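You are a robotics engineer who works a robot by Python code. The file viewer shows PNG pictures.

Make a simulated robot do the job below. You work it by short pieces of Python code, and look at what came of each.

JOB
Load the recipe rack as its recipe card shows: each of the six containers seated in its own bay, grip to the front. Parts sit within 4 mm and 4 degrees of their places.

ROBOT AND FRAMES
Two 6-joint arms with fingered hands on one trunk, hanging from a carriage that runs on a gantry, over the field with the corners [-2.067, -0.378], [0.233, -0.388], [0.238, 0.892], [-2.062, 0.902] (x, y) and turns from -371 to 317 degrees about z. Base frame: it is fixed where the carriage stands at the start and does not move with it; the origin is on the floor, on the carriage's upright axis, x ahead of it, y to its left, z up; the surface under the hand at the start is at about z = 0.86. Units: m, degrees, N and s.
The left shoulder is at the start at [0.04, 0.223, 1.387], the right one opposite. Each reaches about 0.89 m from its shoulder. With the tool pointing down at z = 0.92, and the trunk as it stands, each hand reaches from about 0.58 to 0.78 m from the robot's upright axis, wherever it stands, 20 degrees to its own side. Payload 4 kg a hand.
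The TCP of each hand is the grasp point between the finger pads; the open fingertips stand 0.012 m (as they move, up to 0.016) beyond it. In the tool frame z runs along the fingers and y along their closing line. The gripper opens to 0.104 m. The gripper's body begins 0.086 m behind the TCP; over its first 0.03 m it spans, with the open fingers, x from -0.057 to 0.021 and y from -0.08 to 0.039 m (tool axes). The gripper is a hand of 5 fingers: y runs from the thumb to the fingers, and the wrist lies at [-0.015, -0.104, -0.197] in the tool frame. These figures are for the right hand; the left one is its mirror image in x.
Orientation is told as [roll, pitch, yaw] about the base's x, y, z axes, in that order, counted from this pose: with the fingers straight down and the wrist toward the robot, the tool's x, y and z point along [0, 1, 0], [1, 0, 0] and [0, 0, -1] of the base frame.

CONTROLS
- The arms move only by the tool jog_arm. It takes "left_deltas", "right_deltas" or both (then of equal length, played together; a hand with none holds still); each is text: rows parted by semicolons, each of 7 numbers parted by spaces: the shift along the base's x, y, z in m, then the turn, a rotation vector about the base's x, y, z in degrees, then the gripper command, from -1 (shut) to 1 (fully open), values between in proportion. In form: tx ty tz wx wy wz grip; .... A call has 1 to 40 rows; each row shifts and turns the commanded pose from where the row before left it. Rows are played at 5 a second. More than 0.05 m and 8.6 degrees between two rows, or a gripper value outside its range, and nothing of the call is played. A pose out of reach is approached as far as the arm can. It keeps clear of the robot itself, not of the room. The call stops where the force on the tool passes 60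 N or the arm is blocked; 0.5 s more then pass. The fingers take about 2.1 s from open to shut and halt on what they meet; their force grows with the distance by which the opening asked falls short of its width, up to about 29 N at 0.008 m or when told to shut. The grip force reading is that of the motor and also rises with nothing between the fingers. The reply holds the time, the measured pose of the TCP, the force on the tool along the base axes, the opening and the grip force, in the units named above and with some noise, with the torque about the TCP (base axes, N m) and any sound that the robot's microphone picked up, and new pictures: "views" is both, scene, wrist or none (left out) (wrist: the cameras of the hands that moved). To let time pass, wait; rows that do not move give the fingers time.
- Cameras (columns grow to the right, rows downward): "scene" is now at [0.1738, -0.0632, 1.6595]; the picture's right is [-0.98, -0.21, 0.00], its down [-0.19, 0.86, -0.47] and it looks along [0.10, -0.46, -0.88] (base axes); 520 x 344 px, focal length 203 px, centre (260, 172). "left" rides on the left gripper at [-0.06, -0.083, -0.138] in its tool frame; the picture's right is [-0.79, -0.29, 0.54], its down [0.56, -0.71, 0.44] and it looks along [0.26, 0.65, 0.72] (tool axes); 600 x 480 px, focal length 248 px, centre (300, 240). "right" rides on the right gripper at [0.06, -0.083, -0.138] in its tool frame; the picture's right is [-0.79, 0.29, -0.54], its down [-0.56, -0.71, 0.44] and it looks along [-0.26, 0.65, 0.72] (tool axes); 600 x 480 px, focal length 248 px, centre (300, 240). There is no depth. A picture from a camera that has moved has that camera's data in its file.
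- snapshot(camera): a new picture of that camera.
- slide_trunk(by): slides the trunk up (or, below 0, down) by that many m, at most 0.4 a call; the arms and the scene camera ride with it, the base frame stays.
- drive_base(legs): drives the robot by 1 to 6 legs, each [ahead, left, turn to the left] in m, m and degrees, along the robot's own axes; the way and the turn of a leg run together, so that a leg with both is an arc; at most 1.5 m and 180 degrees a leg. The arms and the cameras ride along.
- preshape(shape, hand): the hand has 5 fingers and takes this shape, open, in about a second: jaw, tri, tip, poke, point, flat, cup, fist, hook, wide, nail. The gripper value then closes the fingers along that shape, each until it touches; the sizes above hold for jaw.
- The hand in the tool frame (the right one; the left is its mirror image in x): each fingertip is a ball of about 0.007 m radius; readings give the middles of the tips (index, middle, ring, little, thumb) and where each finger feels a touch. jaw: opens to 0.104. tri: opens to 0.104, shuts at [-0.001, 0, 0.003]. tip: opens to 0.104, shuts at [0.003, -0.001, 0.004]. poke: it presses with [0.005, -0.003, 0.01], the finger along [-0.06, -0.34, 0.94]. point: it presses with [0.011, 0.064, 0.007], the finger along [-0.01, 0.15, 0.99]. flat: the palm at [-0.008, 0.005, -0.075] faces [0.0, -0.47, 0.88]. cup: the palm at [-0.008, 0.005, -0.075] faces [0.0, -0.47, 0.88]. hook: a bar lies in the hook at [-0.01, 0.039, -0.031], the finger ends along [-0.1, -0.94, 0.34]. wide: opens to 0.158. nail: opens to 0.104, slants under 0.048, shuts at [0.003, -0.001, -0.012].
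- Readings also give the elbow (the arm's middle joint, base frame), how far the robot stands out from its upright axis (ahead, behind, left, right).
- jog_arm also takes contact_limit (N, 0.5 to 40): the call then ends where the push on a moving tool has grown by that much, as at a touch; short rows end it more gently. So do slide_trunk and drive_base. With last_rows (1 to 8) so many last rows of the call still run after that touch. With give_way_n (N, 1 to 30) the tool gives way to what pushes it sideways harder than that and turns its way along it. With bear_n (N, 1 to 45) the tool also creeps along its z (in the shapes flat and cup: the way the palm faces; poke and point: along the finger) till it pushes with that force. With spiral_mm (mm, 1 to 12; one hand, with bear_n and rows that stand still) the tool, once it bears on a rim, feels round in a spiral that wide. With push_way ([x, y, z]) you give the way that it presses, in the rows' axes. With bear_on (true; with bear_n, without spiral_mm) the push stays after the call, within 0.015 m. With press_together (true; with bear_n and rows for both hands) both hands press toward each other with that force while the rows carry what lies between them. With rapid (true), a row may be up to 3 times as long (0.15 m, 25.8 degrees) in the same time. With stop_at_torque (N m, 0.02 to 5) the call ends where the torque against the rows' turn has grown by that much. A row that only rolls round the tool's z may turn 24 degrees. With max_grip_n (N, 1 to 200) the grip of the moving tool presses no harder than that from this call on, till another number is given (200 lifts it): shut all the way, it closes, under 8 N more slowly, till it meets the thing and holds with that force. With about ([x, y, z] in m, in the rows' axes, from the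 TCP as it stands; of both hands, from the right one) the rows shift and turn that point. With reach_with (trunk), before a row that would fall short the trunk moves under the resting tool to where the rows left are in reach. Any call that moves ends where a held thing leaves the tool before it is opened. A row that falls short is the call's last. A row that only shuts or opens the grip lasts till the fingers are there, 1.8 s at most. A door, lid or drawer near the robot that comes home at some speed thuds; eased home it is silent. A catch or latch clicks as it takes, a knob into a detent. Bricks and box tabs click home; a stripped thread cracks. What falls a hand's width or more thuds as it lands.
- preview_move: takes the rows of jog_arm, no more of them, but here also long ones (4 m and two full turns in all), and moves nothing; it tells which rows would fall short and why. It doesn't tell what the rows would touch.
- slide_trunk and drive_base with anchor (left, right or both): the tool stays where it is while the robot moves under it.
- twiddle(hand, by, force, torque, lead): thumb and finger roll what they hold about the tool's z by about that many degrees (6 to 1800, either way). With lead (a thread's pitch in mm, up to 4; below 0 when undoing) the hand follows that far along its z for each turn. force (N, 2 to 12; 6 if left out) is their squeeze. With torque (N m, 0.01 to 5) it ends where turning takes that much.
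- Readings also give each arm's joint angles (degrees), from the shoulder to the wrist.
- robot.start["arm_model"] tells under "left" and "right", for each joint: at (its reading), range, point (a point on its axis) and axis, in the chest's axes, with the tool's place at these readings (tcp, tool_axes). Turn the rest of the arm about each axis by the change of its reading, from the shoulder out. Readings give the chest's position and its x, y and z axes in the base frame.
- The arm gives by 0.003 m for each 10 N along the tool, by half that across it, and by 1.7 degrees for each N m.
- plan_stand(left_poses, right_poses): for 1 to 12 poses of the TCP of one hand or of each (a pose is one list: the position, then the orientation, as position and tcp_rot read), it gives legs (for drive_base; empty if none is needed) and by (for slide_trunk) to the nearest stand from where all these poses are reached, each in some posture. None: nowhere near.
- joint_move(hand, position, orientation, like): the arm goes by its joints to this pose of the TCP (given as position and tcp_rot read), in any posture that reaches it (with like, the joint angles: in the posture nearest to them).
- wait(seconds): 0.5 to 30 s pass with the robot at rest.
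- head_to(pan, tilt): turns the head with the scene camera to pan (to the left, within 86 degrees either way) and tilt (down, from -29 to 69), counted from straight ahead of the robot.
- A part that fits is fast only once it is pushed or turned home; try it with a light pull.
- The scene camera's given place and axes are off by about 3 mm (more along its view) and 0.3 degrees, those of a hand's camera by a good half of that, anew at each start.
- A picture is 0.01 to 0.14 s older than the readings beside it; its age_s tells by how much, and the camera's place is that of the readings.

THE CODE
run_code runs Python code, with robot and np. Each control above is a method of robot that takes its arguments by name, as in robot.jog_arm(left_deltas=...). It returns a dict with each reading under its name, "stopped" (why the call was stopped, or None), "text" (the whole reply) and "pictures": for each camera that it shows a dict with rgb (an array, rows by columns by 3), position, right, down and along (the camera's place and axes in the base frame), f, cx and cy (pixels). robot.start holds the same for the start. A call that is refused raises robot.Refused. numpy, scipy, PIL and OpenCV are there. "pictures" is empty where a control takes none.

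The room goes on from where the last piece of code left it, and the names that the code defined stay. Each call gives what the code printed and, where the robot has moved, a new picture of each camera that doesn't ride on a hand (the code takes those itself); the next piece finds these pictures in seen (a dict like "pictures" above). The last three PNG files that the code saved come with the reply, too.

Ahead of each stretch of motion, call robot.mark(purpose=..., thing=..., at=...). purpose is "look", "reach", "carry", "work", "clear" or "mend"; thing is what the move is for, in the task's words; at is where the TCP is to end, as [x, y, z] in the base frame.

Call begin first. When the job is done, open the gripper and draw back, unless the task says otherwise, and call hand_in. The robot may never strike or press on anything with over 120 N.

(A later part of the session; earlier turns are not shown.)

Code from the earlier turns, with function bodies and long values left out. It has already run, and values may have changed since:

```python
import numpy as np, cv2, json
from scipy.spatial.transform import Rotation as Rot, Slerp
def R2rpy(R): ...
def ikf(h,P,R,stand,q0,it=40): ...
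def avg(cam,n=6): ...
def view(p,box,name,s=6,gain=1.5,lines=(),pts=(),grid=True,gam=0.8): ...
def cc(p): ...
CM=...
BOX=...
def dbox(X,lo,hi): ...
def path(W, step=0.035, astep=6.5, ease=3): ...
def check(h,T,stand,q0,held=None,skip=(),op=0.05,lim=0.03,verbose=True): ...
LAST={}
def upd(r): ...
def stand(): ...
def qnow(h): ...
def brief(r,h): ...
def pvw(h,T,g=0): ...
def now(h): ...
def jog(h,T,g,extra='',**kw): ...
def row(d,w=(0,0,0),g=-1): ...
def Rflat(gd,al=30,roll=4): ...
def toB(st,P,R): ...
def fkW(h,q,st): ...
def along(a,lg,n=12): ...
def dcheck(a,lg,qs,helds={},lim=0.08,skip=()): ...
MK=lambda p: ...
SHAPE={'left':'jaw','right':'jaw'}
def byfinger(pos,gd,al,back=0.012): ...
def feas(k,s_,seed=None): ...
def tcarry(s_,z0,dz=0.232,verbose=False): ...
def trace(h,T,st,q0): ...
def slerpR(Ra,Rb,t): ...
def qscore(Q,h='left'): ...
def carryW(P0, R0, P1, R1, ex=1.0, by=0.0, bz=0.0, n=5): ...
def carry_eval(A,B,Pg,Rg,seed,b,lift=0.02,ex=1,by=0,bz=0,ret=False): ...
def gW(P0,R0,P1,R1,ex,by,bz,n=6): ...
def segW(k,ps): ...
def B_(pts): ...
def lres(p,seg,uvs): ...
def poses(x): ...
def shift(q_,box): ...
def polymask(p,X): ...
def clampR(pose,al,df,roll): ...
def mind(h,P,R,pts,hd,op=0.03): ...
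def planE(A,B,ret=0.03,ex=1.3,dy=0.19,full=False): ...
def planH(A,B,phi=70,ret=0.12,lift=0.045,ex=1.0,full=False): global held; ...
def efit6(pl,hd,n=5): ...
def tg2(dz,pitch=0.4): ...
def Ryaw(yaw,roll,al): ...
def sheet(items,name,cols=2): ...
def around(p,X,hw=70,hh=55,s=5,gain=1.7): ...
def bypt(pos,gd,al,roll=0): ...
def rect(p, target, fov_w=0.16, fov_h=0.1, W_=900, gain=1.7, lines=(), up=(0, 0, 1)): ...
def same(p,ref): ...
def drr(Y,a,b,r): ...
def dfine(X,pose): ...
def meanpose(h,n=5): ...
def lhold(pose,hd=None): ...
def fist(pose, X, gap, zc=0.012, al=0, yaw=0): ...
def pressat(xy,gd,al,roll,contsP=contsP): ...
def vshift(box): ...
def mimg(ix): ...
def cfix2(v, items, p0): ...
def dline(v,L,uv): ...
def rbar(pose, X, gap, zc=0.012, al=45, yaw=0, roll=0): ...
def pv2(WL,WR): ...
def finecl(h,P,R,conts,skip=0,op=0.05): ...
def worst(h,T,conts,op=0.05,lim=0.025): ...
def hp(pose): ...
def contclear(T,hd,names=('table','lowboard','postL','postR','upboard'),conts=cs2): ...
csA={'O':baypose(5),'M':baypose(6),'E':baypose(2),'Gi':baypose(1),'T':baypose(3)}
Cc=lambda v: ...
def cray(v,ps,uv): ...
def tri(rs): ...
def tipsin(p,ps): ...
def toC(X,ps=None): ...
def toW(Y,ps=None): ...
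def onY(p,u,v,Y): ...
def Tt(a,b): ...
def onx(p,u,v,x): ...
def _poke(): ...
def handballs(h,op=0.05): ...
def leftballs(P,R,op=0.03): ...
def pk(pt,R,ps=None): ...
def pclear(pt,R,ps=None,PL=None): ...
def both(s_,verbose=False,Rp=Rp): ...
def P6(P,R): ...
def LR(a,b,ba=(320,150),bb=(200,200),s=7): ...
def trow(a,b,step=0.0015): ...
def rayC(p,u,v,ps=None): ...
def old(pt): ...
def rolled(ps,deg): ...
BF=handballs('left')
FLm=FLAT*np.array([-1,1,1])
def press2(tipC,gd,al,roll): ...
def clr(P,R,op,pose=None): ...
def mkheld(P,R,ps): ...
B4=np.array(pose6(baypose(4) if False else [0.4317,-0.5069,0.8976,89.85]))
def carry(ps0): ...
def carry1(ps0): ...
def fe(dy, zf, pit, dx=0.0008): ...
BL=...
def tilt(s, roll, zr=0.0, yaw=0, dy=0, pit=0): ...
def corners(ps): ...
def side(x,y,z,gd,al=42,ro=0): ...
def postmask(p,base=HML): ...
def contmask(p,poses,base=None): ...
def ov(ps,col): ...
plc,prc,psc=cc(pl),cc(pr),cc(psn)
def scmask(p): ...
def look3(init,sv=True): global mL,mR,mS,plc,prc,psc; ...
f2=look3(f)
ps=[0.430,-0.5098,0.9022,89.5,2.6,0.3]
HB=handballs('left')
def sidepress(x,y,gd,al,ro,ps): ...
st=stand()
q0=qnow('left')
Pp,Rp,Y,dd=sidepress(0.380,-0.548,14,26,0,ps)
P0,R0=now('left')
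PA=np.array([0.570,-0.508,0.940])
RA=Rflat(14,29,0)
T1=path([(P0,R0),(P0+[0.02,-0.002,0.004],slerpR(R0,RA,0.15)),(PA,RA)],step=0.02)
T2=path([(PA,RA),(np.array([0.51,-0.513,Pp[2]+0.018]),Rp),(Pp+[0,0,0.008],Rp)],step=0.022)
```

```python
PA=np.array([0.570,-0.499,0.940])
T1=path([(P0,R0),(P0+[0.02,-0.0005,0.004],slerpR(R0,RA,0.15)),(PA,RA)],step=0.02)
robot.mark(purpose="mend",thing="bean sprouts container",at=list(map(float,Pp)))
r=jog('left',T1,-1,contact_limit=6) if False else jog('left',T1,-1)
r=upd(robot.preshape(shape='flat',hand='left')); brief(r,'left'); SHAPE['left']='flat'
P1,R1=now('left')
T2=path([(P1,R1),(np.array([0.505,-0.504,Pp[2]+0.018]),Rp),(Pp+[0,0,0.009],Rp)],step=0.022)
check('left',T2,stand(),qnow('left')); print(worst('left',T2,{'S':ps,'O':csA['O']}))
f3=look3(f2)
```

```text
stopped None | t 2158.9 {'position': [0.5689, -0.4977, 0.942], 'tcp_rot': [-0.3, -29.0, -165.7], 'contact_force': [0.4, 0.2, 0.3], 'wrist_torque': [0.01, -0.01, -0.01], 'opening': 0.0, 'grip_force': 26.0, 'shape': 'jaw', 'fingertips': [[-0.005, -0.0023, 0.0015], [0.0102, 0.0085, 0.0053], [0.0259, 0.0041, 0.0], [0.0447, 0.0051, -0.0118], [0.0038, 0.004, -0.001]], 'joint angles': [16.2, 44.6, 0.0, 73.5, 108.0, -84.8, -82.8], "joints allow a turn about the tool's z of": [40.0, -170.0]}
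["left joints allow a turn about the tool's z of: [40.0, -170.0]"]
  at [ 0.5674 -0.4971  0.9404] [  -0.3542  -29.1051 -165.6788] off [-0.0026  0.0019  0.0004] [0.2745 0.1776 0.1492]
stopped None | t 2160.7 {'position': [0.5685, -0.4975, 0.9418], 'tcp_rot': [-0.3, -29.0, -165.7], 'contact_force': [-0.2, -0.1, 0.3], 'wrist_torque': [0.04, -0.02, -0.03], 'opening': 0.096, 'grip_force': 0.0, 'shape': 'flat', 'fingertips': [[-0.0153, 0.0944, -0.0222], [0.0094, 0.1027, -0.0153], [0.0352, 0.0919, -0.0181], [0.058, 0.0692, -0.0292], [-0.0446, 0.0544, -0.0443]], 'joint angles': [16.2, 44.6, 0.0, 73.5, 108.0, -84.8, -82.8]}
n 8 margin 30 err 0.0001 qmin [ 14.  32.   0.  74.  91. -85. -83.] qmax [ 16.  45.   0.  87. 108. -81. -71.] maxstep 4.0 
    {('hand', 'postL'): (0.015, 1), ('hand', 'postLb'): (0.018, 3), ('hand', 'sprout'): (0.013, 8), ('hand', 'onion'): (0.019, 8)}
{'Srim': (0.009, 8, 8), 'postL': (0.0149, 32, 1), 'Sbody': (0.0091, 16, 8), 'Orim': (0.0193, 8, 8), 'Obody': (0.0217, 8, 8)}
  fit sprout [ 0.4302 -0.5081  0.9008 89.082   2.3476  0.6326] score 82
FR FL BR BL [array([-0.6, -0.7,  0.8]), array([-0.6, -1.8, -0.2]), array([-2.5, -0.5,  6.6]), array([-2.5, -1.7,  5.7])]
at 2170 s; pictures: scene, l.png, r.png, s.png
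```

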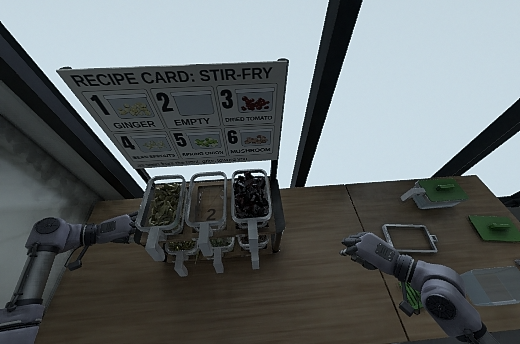

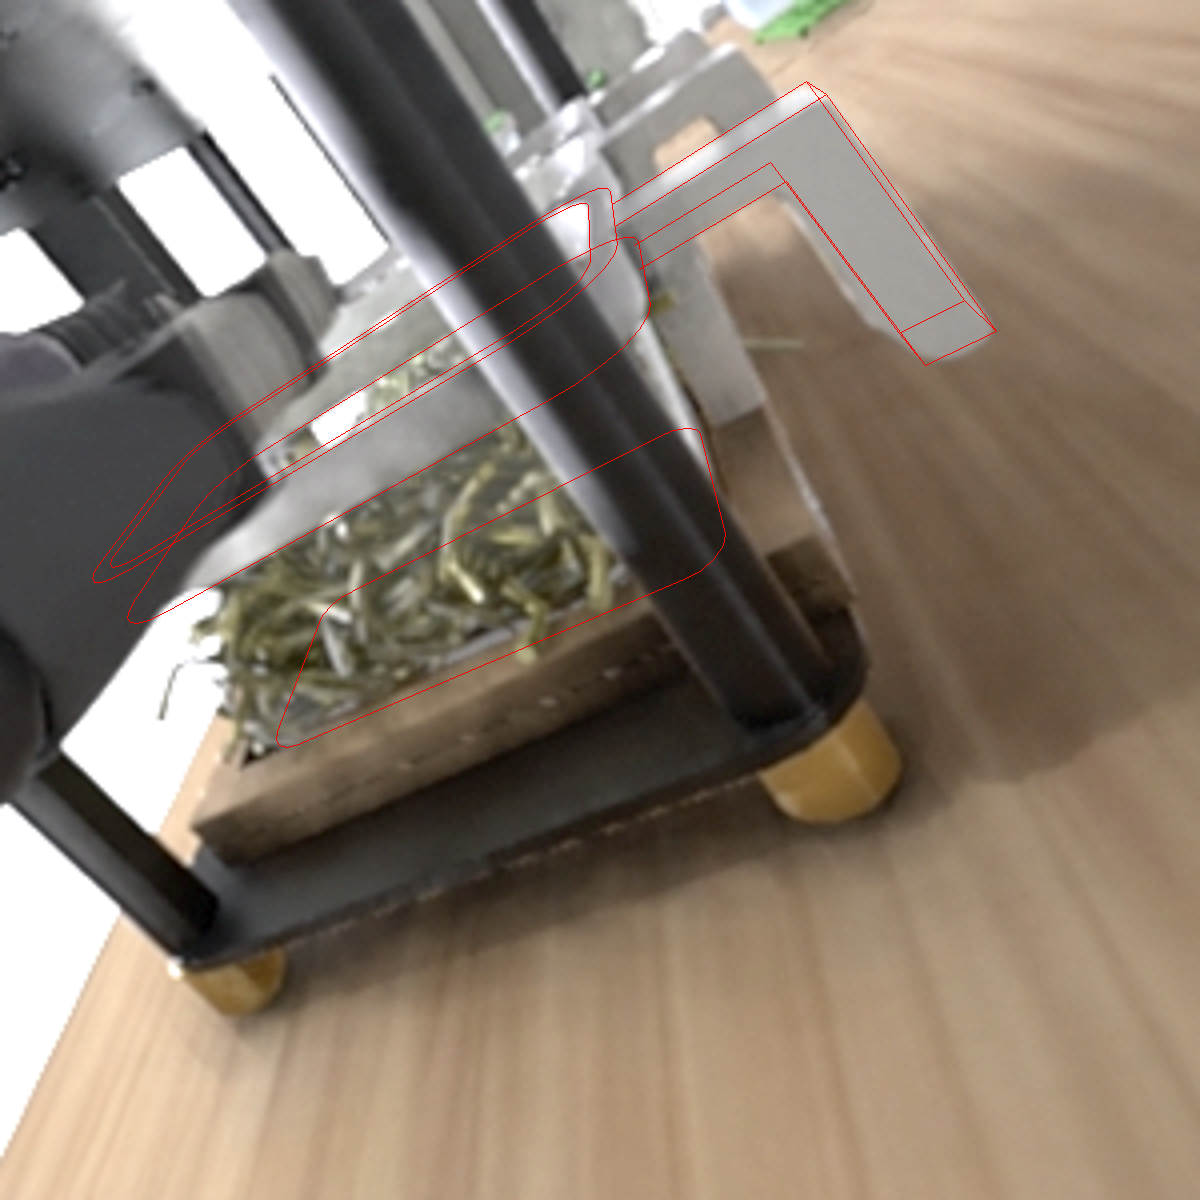

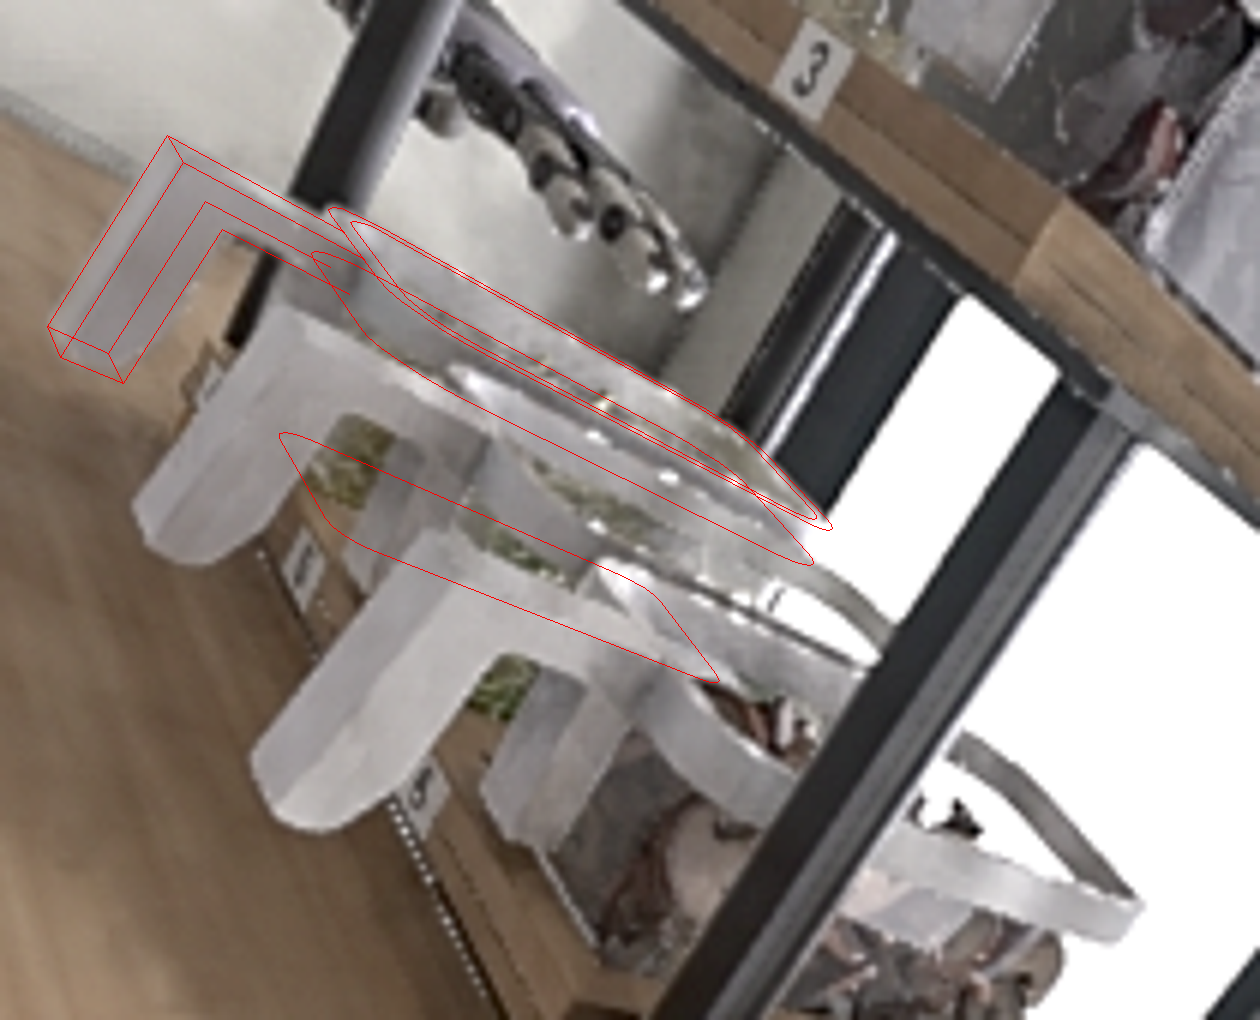

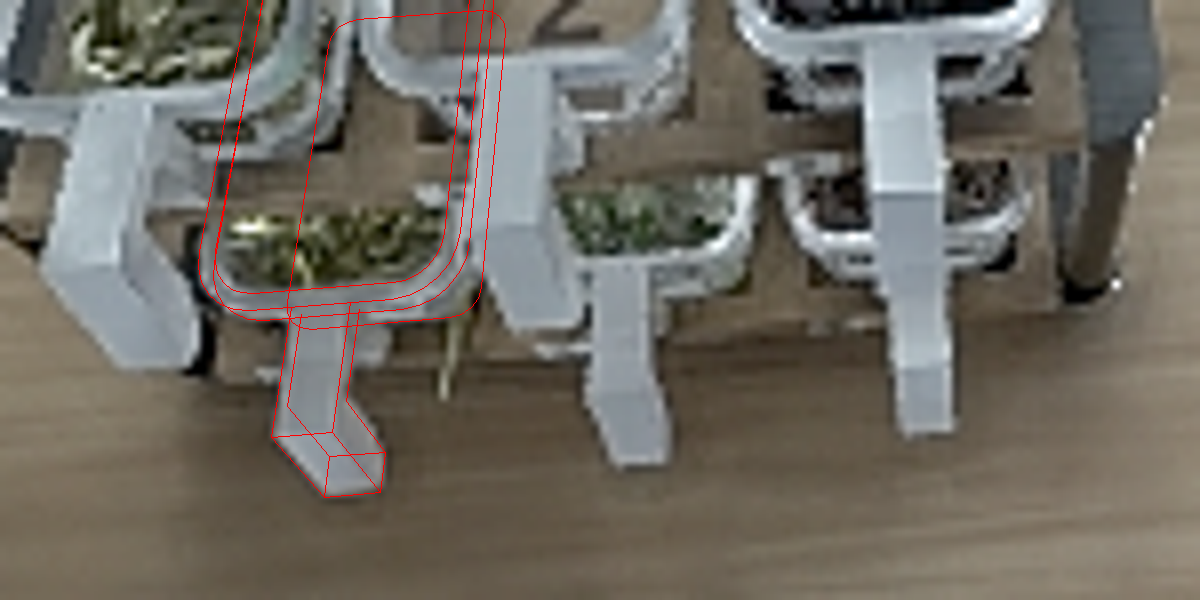

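```python
plc=cc(avg('left',10))
view(plc,(250,215,410,305),'l.png',9,2.0,[])
view(plc,(250,215,410,305),'l2.png',9,2.0,ov(f3,(255,0,0))+[(np.array(BL),(0,255,0))])
```

```text
Traceback (most recent call last):
  File "code375", line 3, in <module>
    view(plc,(250,215,410,305),'l2.png',9,2.0,ov(f3,(255,0,0))+[(np.array(BL),(0,255,0))])
                                                                 ~~~~~~~~^^^^
ValueError: setting an array element with a sequence. The requested array has an inhomogeneous shape after 2 dimensions. The detected shape was (2, 2) + inhomogeneous part.
at 2179 s; pictures: l.png
```

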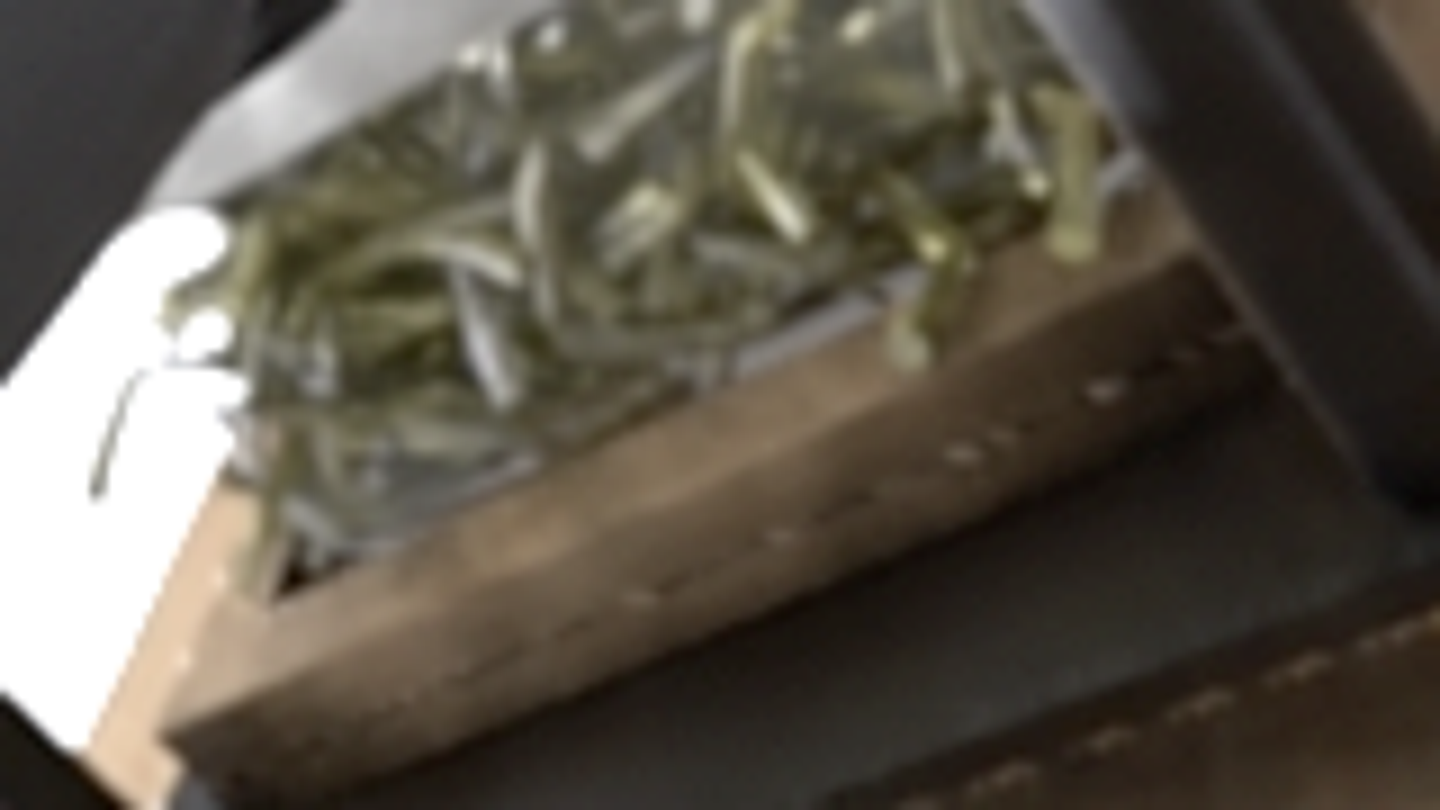

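```python
ps=list(f3)
SHAPE['left']='flat'
Pp,Rp,Y,dd=sidepress(0.3805,-0.546,14,26.5,0,ps); print(Pp, np.sort(dd)[:6].round(4), np.argsort(dd)[:6])
P1,R1=now('left')
T2=path([(P1,R1),(np.array([0.505,-0.504,Pp[2]+0.020]),Rp),(Pp+[0,0,0.012],Rp)],step=0.022)
print(worst('left',T2,{'S':ps,'O':csA['O']}))
r=jog('left',T2,1)
P,R=now('left'); d=Pp-P
r=upd(robot.jog_arm(left_deltas='; '.join([row((d[0]/2,d[1]/2,-0.003),g=1)]*2+[row((0,0,-0.002),g=1)]*9),contact_limit=5)); brief(r,'left')
r=upd(robot.wait(seconds=1.5)); brief(r,'left')
f4=look3(f3)
```

```text
[ 0.4617 -0.5155  0.9204] [-0.      0.0009  0.0014  0.002   0.0024  0.0026] [ 8 47 24 67 34 68]
{'postL': (0.0149, 32, 1), 'Sbody': (0.0122, 8, 8), 'Srim': (0.012, 8, 8), 'Orim': (0.0211, 8, 8), 'Obody': (0.0234, 8, 8)}
stopped None | t 2186.1 {'position': [0.4626, -0.5158, 0.9313], 'tcp_rot': [0.0, -26.5, -166.3], 'contact_force': [0.4, 0.0, 0.5], 'wrist_torque': [0.01, 0.02, -0.03], 'opening': 0.096, 'grip_force': 0.1, 'shape': 'flat', 'fingertips': [[-0.0152, 0.0954, -0.0252], [0.0098, 0.1058, -0.0189], [0.0352, 0.0972, -0.0238], [0.0595, 0.0751, -0.0359], [-0.04, 0.0561, -0.0465]], 'joint angles': [16.2, 32.0, 0.0, 85.7, 91.6, -81.4, -71.3], "joints allow a turn about the tool's z of": [40.0, -170.0]}
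["left joints allow a turn about the tool's z of: [40.0, -170.0]"]
  at [ 0.4634 -0.5159  0.9323] [   0.0182  -26.4408 -166.4002] off [ 0.0017 -0.0004 -0.0001] [-0.0017 -0.0614 -0.3921]
stopped stopped in row 11 (left hand): the force on the tool changed by as much as was asked; the commanded pose now lies on the row's line, as far along as the tool got | t 2190.2 {'position': [0.4601, -0.5176, 0.9138], 'tcp_rot': [0.5, -27.1, -166.7], 'contact_force': [0.4, -0.7, 3.3], 'wrist_torque': [-0.12, 0.14, 0.0], 'opening': 0.0, 'grip_force': 0.0, 'shape': 'flat', 'fingertips': [[-0.0152, 0.0954, -0.0252], [0.0097, 0.1055, -0.0195], [0.0352, 0.0972, -0.0238], [0.0589, 0.0743, -0.0361], [-0.0411, 0.0559, -0.0464]], 'touch': [[-0.0149, 0.0934, -0.019], None, None, [0.0592, 0.0717, -0.0317], None], 'joint angles': [16.0, 30.7, 0.0, 82.9, 91.4, -80.9, -74.8], "joints allow a turn about the tool's z of": [50.0, -180.0]}
["left joints allow a turn about the tool's z of: [50.0, -180.0]", "stopped in row 11 (left hand): the force on the tool changed by as much as was asked; the commanded pose now lies on the row's line, as far along as the tool got"]
stopped None | t 2192.1 {'position': [0.4603, -0.5171, 0.9139], 'tcp_rot': [0.2, -26.7, -166.4], 'contact_force': [-0.1, -0.1, 2.5], 'mean force': [0.15, -0.26, 3.03], 'wrist_torque': [-0.07, 0.2, 0.04], 'opening': 0.096, 'grip_force': 0.1, 'shape': 'flat', 'fingertips': [[-0.0152, 0.0963, -0.0238], [0.0097, 0.1055, -0.0195], [0.0352, 0.0972, -0.0238], [0.0589, 0.0745, -0.036], [-0.0411, 0.0559, -0.0464]], 'touch': [[-0.0149, 0.0927, -0.019], None, None, [0.0593, 0.0732, -0.0324], None], 'joint angles': [16.0, 30.7, 0.0, 83.1, 91.1, -81.0, -74.3]}
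  fit sprout [ 0.4397 -0.51    0.8953 91.0511 -0.1703 -2.967 ] score 59
FR FL BR BL [array([ 6.6, -4. , -4.3]), array([ 6.5, -2.3,  0.1]), array([ 9.6, -4. , -4.7]), array([ 9.5, -2.2, -0.3])]
at 2201 s; pictures: scene, l.png, r.png, s.png
```

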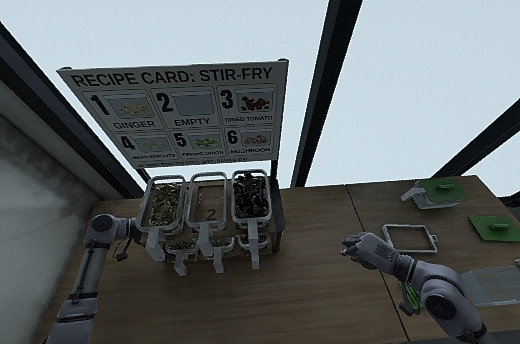

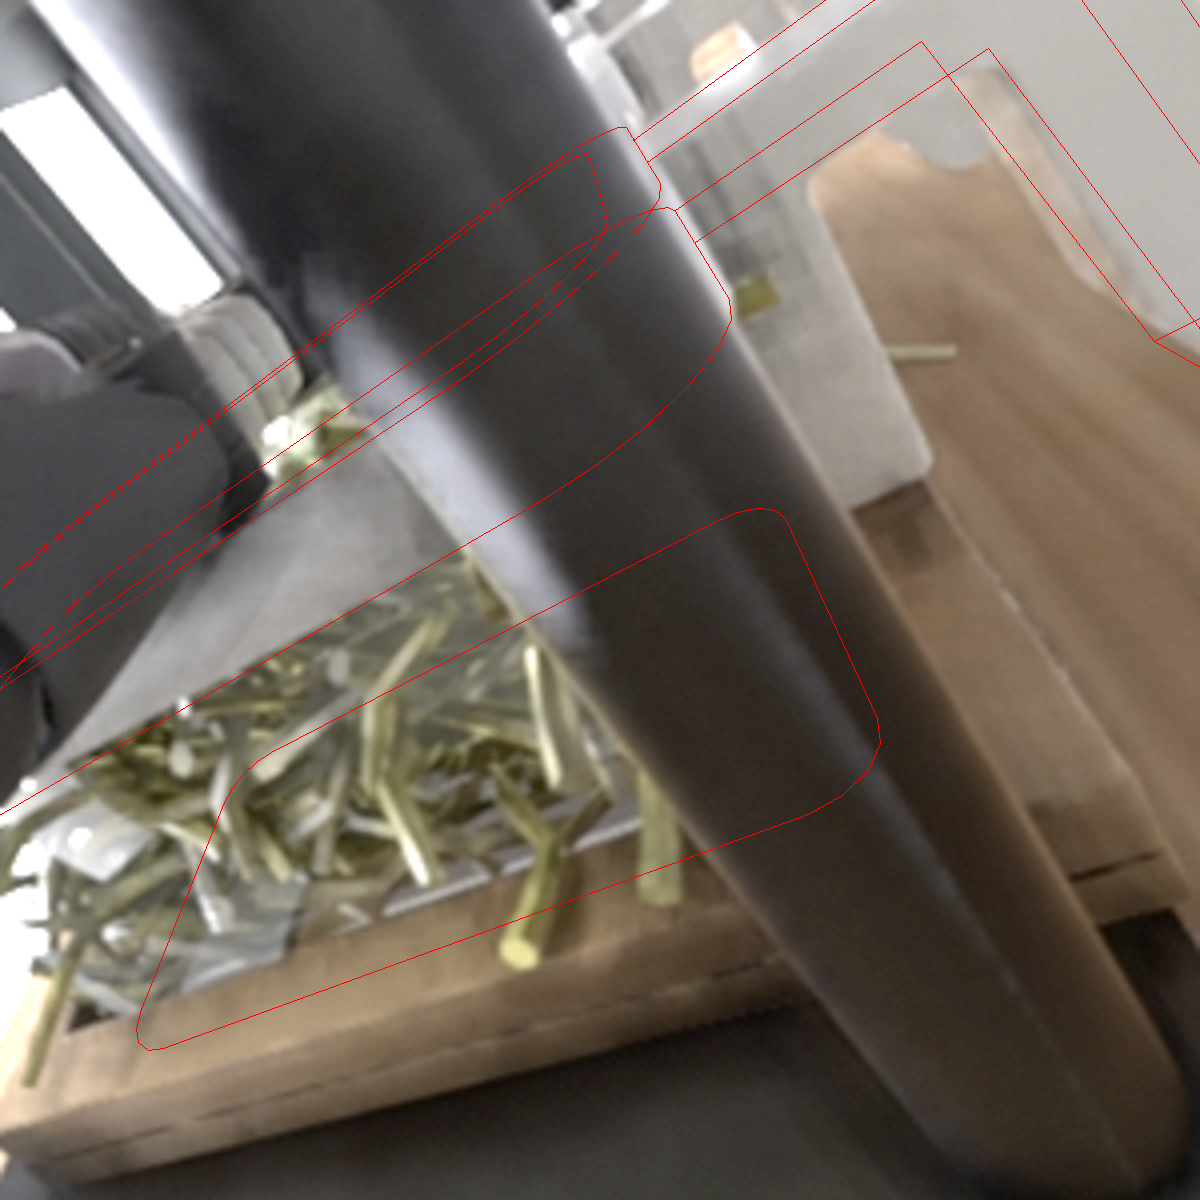

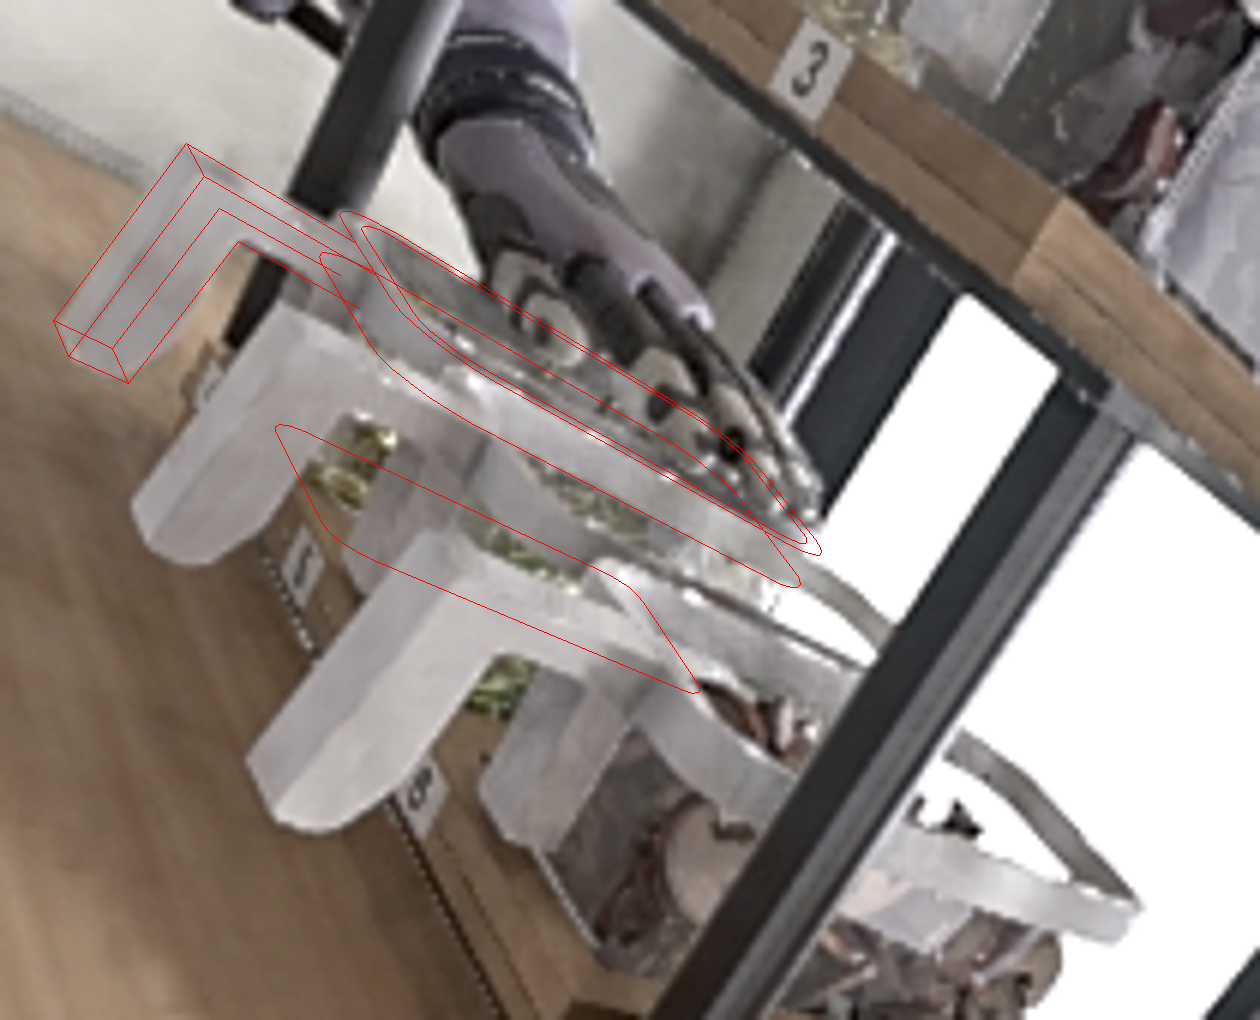

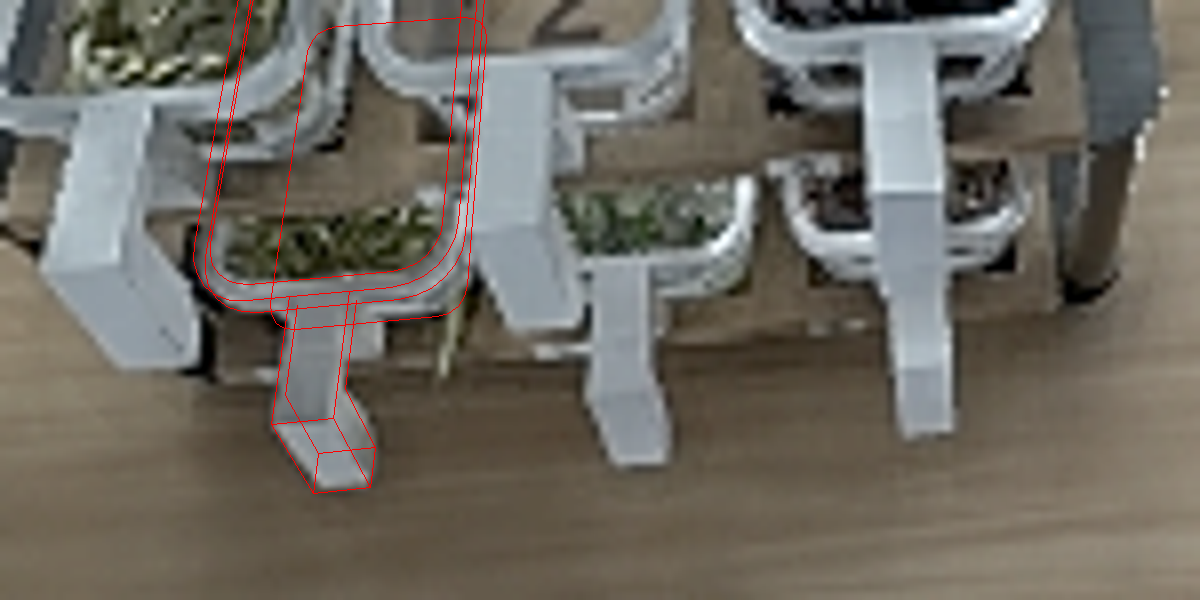

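```python
Ps=[now('left') for i in range(5)]; P=np.mean([p[0] for p in Ps],0); R=Rot.from_matrix([p[1] for p in Ps]).mean().as_matrix()
print(P,R2rpy(R))
for t in LAST['left_touch']:
    if t: X=P+R@np.array(t); print('touch',X.round(4),(toC(X[None],B4)*1000).round(1))
for t in LAST['left_fingertips']:
    X=P+R@np.array(t); print('tip',X.round(4),(toC(X[None],B4)*1000).round(1))
print(CM['H'])
view(prc,(90,50,300,220),'r.png',6,1.8,ov(B4,(0,255,0)))
view(psc,(140,215,290,290),'s.png',8,2.0,ov(B4,(0,255,0)))
view(plc,(150,30,600,440),'l.png',3,2.0,ov(B4,(0,255,0)))
```

```text
[ 0.4607 -0.5168  0.914 ] [   0.3075  -26.8143 -166.5758]
touch [ 0.3851 -0.5195  0.9727] [[-12.7  46.6  75.1]]
touch [ 0.4253 -0.5861  0.9762] [[-79.2   6.2  78.6]]
tip [ 0.384  -0.5194  0.9786] [[-12.6  47.7  81. ]]
tip [ 0.3799 -0.546   0.979 ] [[-39.2  51.7  81.4]]
tip [ 0.395  -0.5686  0.9793] [[-61.8  36.5  81.7]]
tip [ 0.4256 -0.5856  0.98  ] [[-78.7   5.9  82.4]]
tip [ 0.4229 -0.4834  0.9804] [[23.5  8.9 82.8]]
0.07426080131332052
at 2207 s; pictures: r.png, s.png, l.png
```

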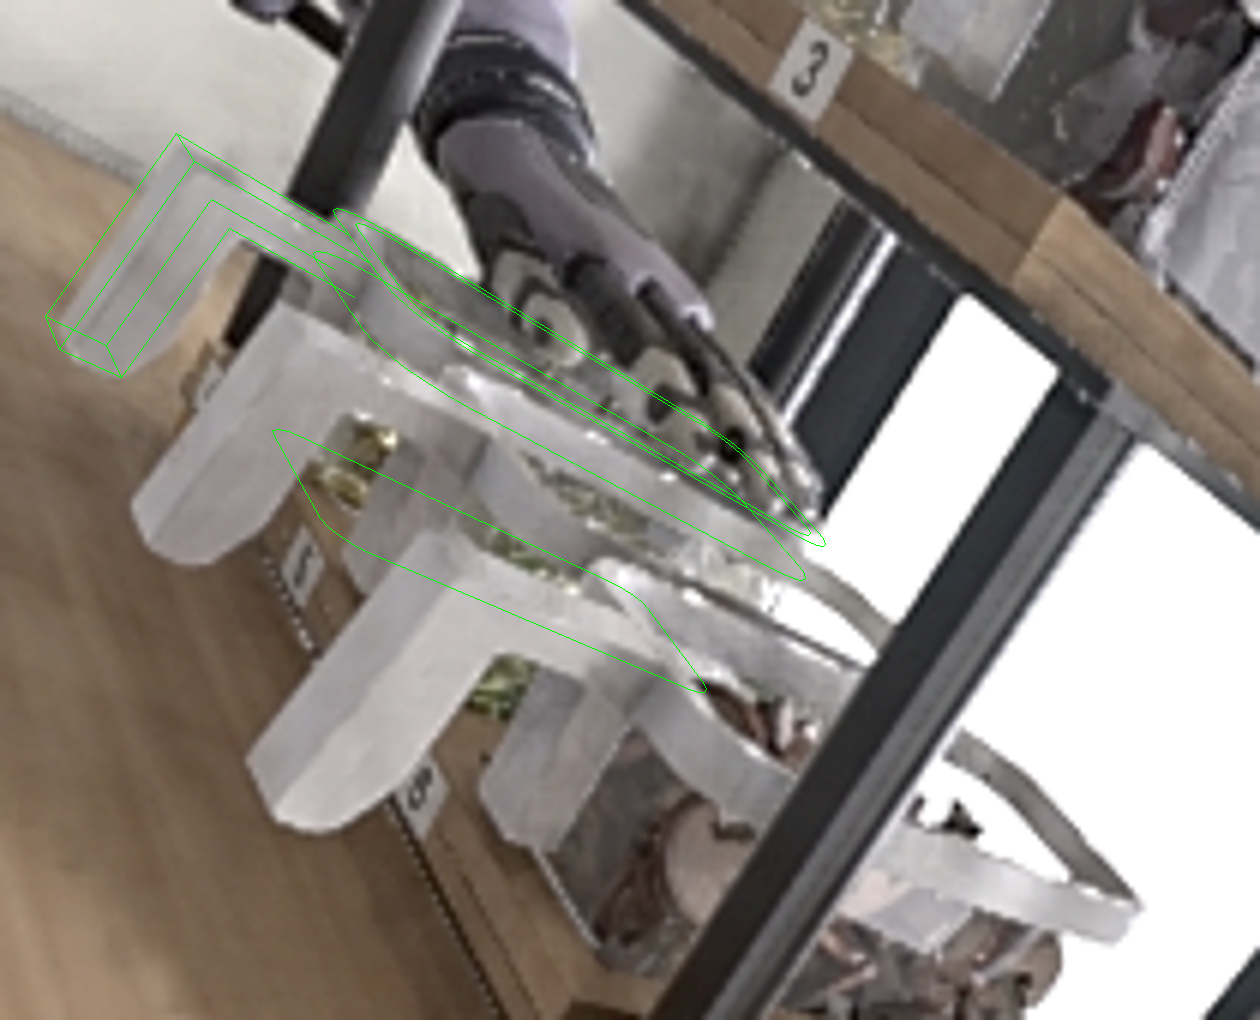

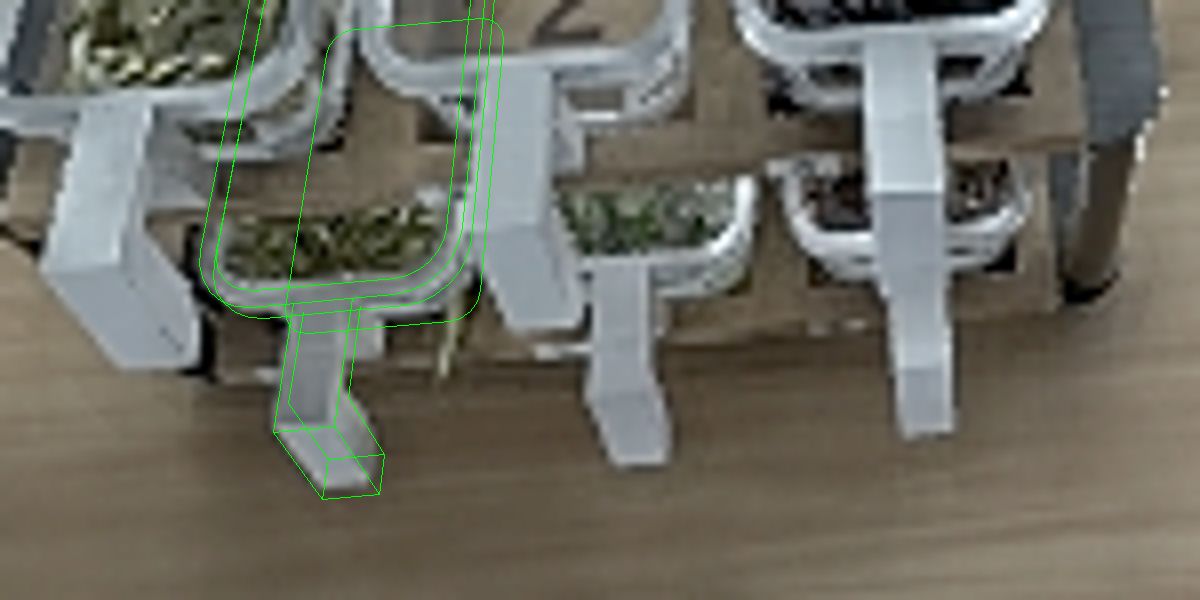

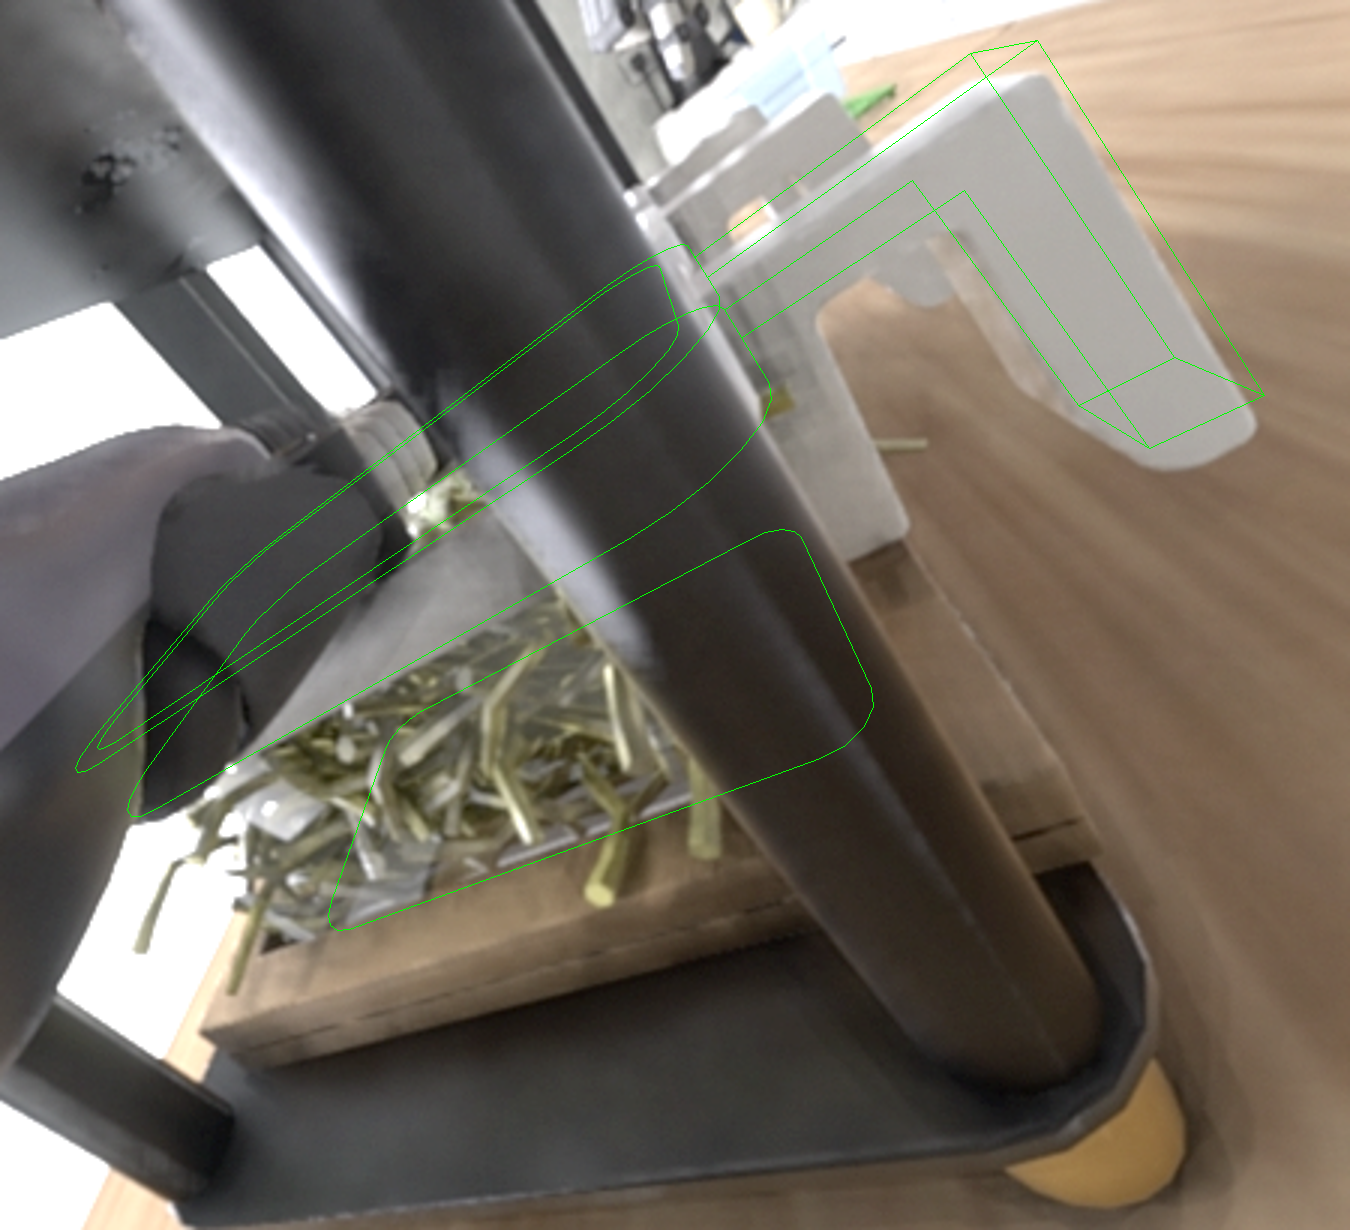

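```python
z=row((0,0,0),g=1)
r=upd(robot.jog_arm(left_deltas='; '.join([z]*6+[row((0,0.0006,0),g=1)]*5+[z]*8),bear_n=10,push_way=[0,0,-1],bear_on=True)); brief(r,'left')
def feel():
    Ps=[now('left') for i in range(4)]; P=np.mean([p[0] for p in Ps],0); R=Rot.from_matrix([p[1] for p in Ps]).mean().as_matrix()
    print(P,R2rpy(R))
    for t in LAST.get('left_touch') or []:
        if t: X=P+R@np.array(t); print('touch',(toC(X[None],B4)*1000).round(1))
    print('tips',[(toC((P+R@np.array(t))[None],B4)[0]*1000).round(1) for t in LAST['left_fingertips']])
feel()
plc,prc,psc=cc(avg('left',3)),cc(avg('right',3)),cc(avg('scene',3))
view(prc,(90,50,300,220),'r.png',6,1.8,ov(B4,(0,255,0)))
view(psc,(140,215,290,290),'s.png',8,2.0,ov(B4,(0,255,0)))
view(plc,(150,30,600,440),'l.png',3,2.0,ov(B4,(0,255,0)))
```

```text
stopped None | t 2215.9 {'position': [0.4592, -0.5137, 0.9113], 'tcp_rot': [0.0, -27.3, -166.3], 'contact_force': [-1.2, -0.6, 11.1], 'mean force': [-1.05, -1.1, 10.09], 'still pressing with': 10, 'wrist_torque': [0.08, 0.43, 0.05], 'opening': 0.0, 'grip_force': 0.0, 'shape': 'flat', 'fingertips': [[-0.0143, 0.0962, -0.0247], [0.0103, 0.1065, -0.0193], [0.0349, 0.0974, -0.0242], [0.0589, 0.0745, -0.036], [-0.0408, 0.0559, -0.0475]], 'touch': [[-0.0157, 0.093, -0.0209], [0.0107, 0.0992, -0.0184], None, [0.0598, 0.0715, -0.0312], [-0.0229, 0.0011, -0.0669]], 'joint angles': [15.5, 30.6, 0.0, 82.9, 91.7, -80.7, -74.7], "joints allow a turn about the tool's z of": [50.0, -180.0]}
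["left joints allow a turn about the tool's z of: [50.0, -180.0]"]
[ 0.4593 -0.5146  0.9123] [   0.0842  -27.4851 -166.3112]
touch [[-9.8 46.9 76.2]]
touch [[-37.   47.   76.9]]
touch [[-77.4   5.6  75.5]]
touch [[ 21.8 -51.2  74.6]]
tips [array([-11.4,  47.6,  81. ]), array([-38.1,  53. ,  81. ]), array([-59.5,  37. ,  81.2]), array([-76.6,   6.3,  81.1]), array([25.4,  9. , 82.6])]
at 2223 s; pictures: scene, r.png, s.png, l.png
```

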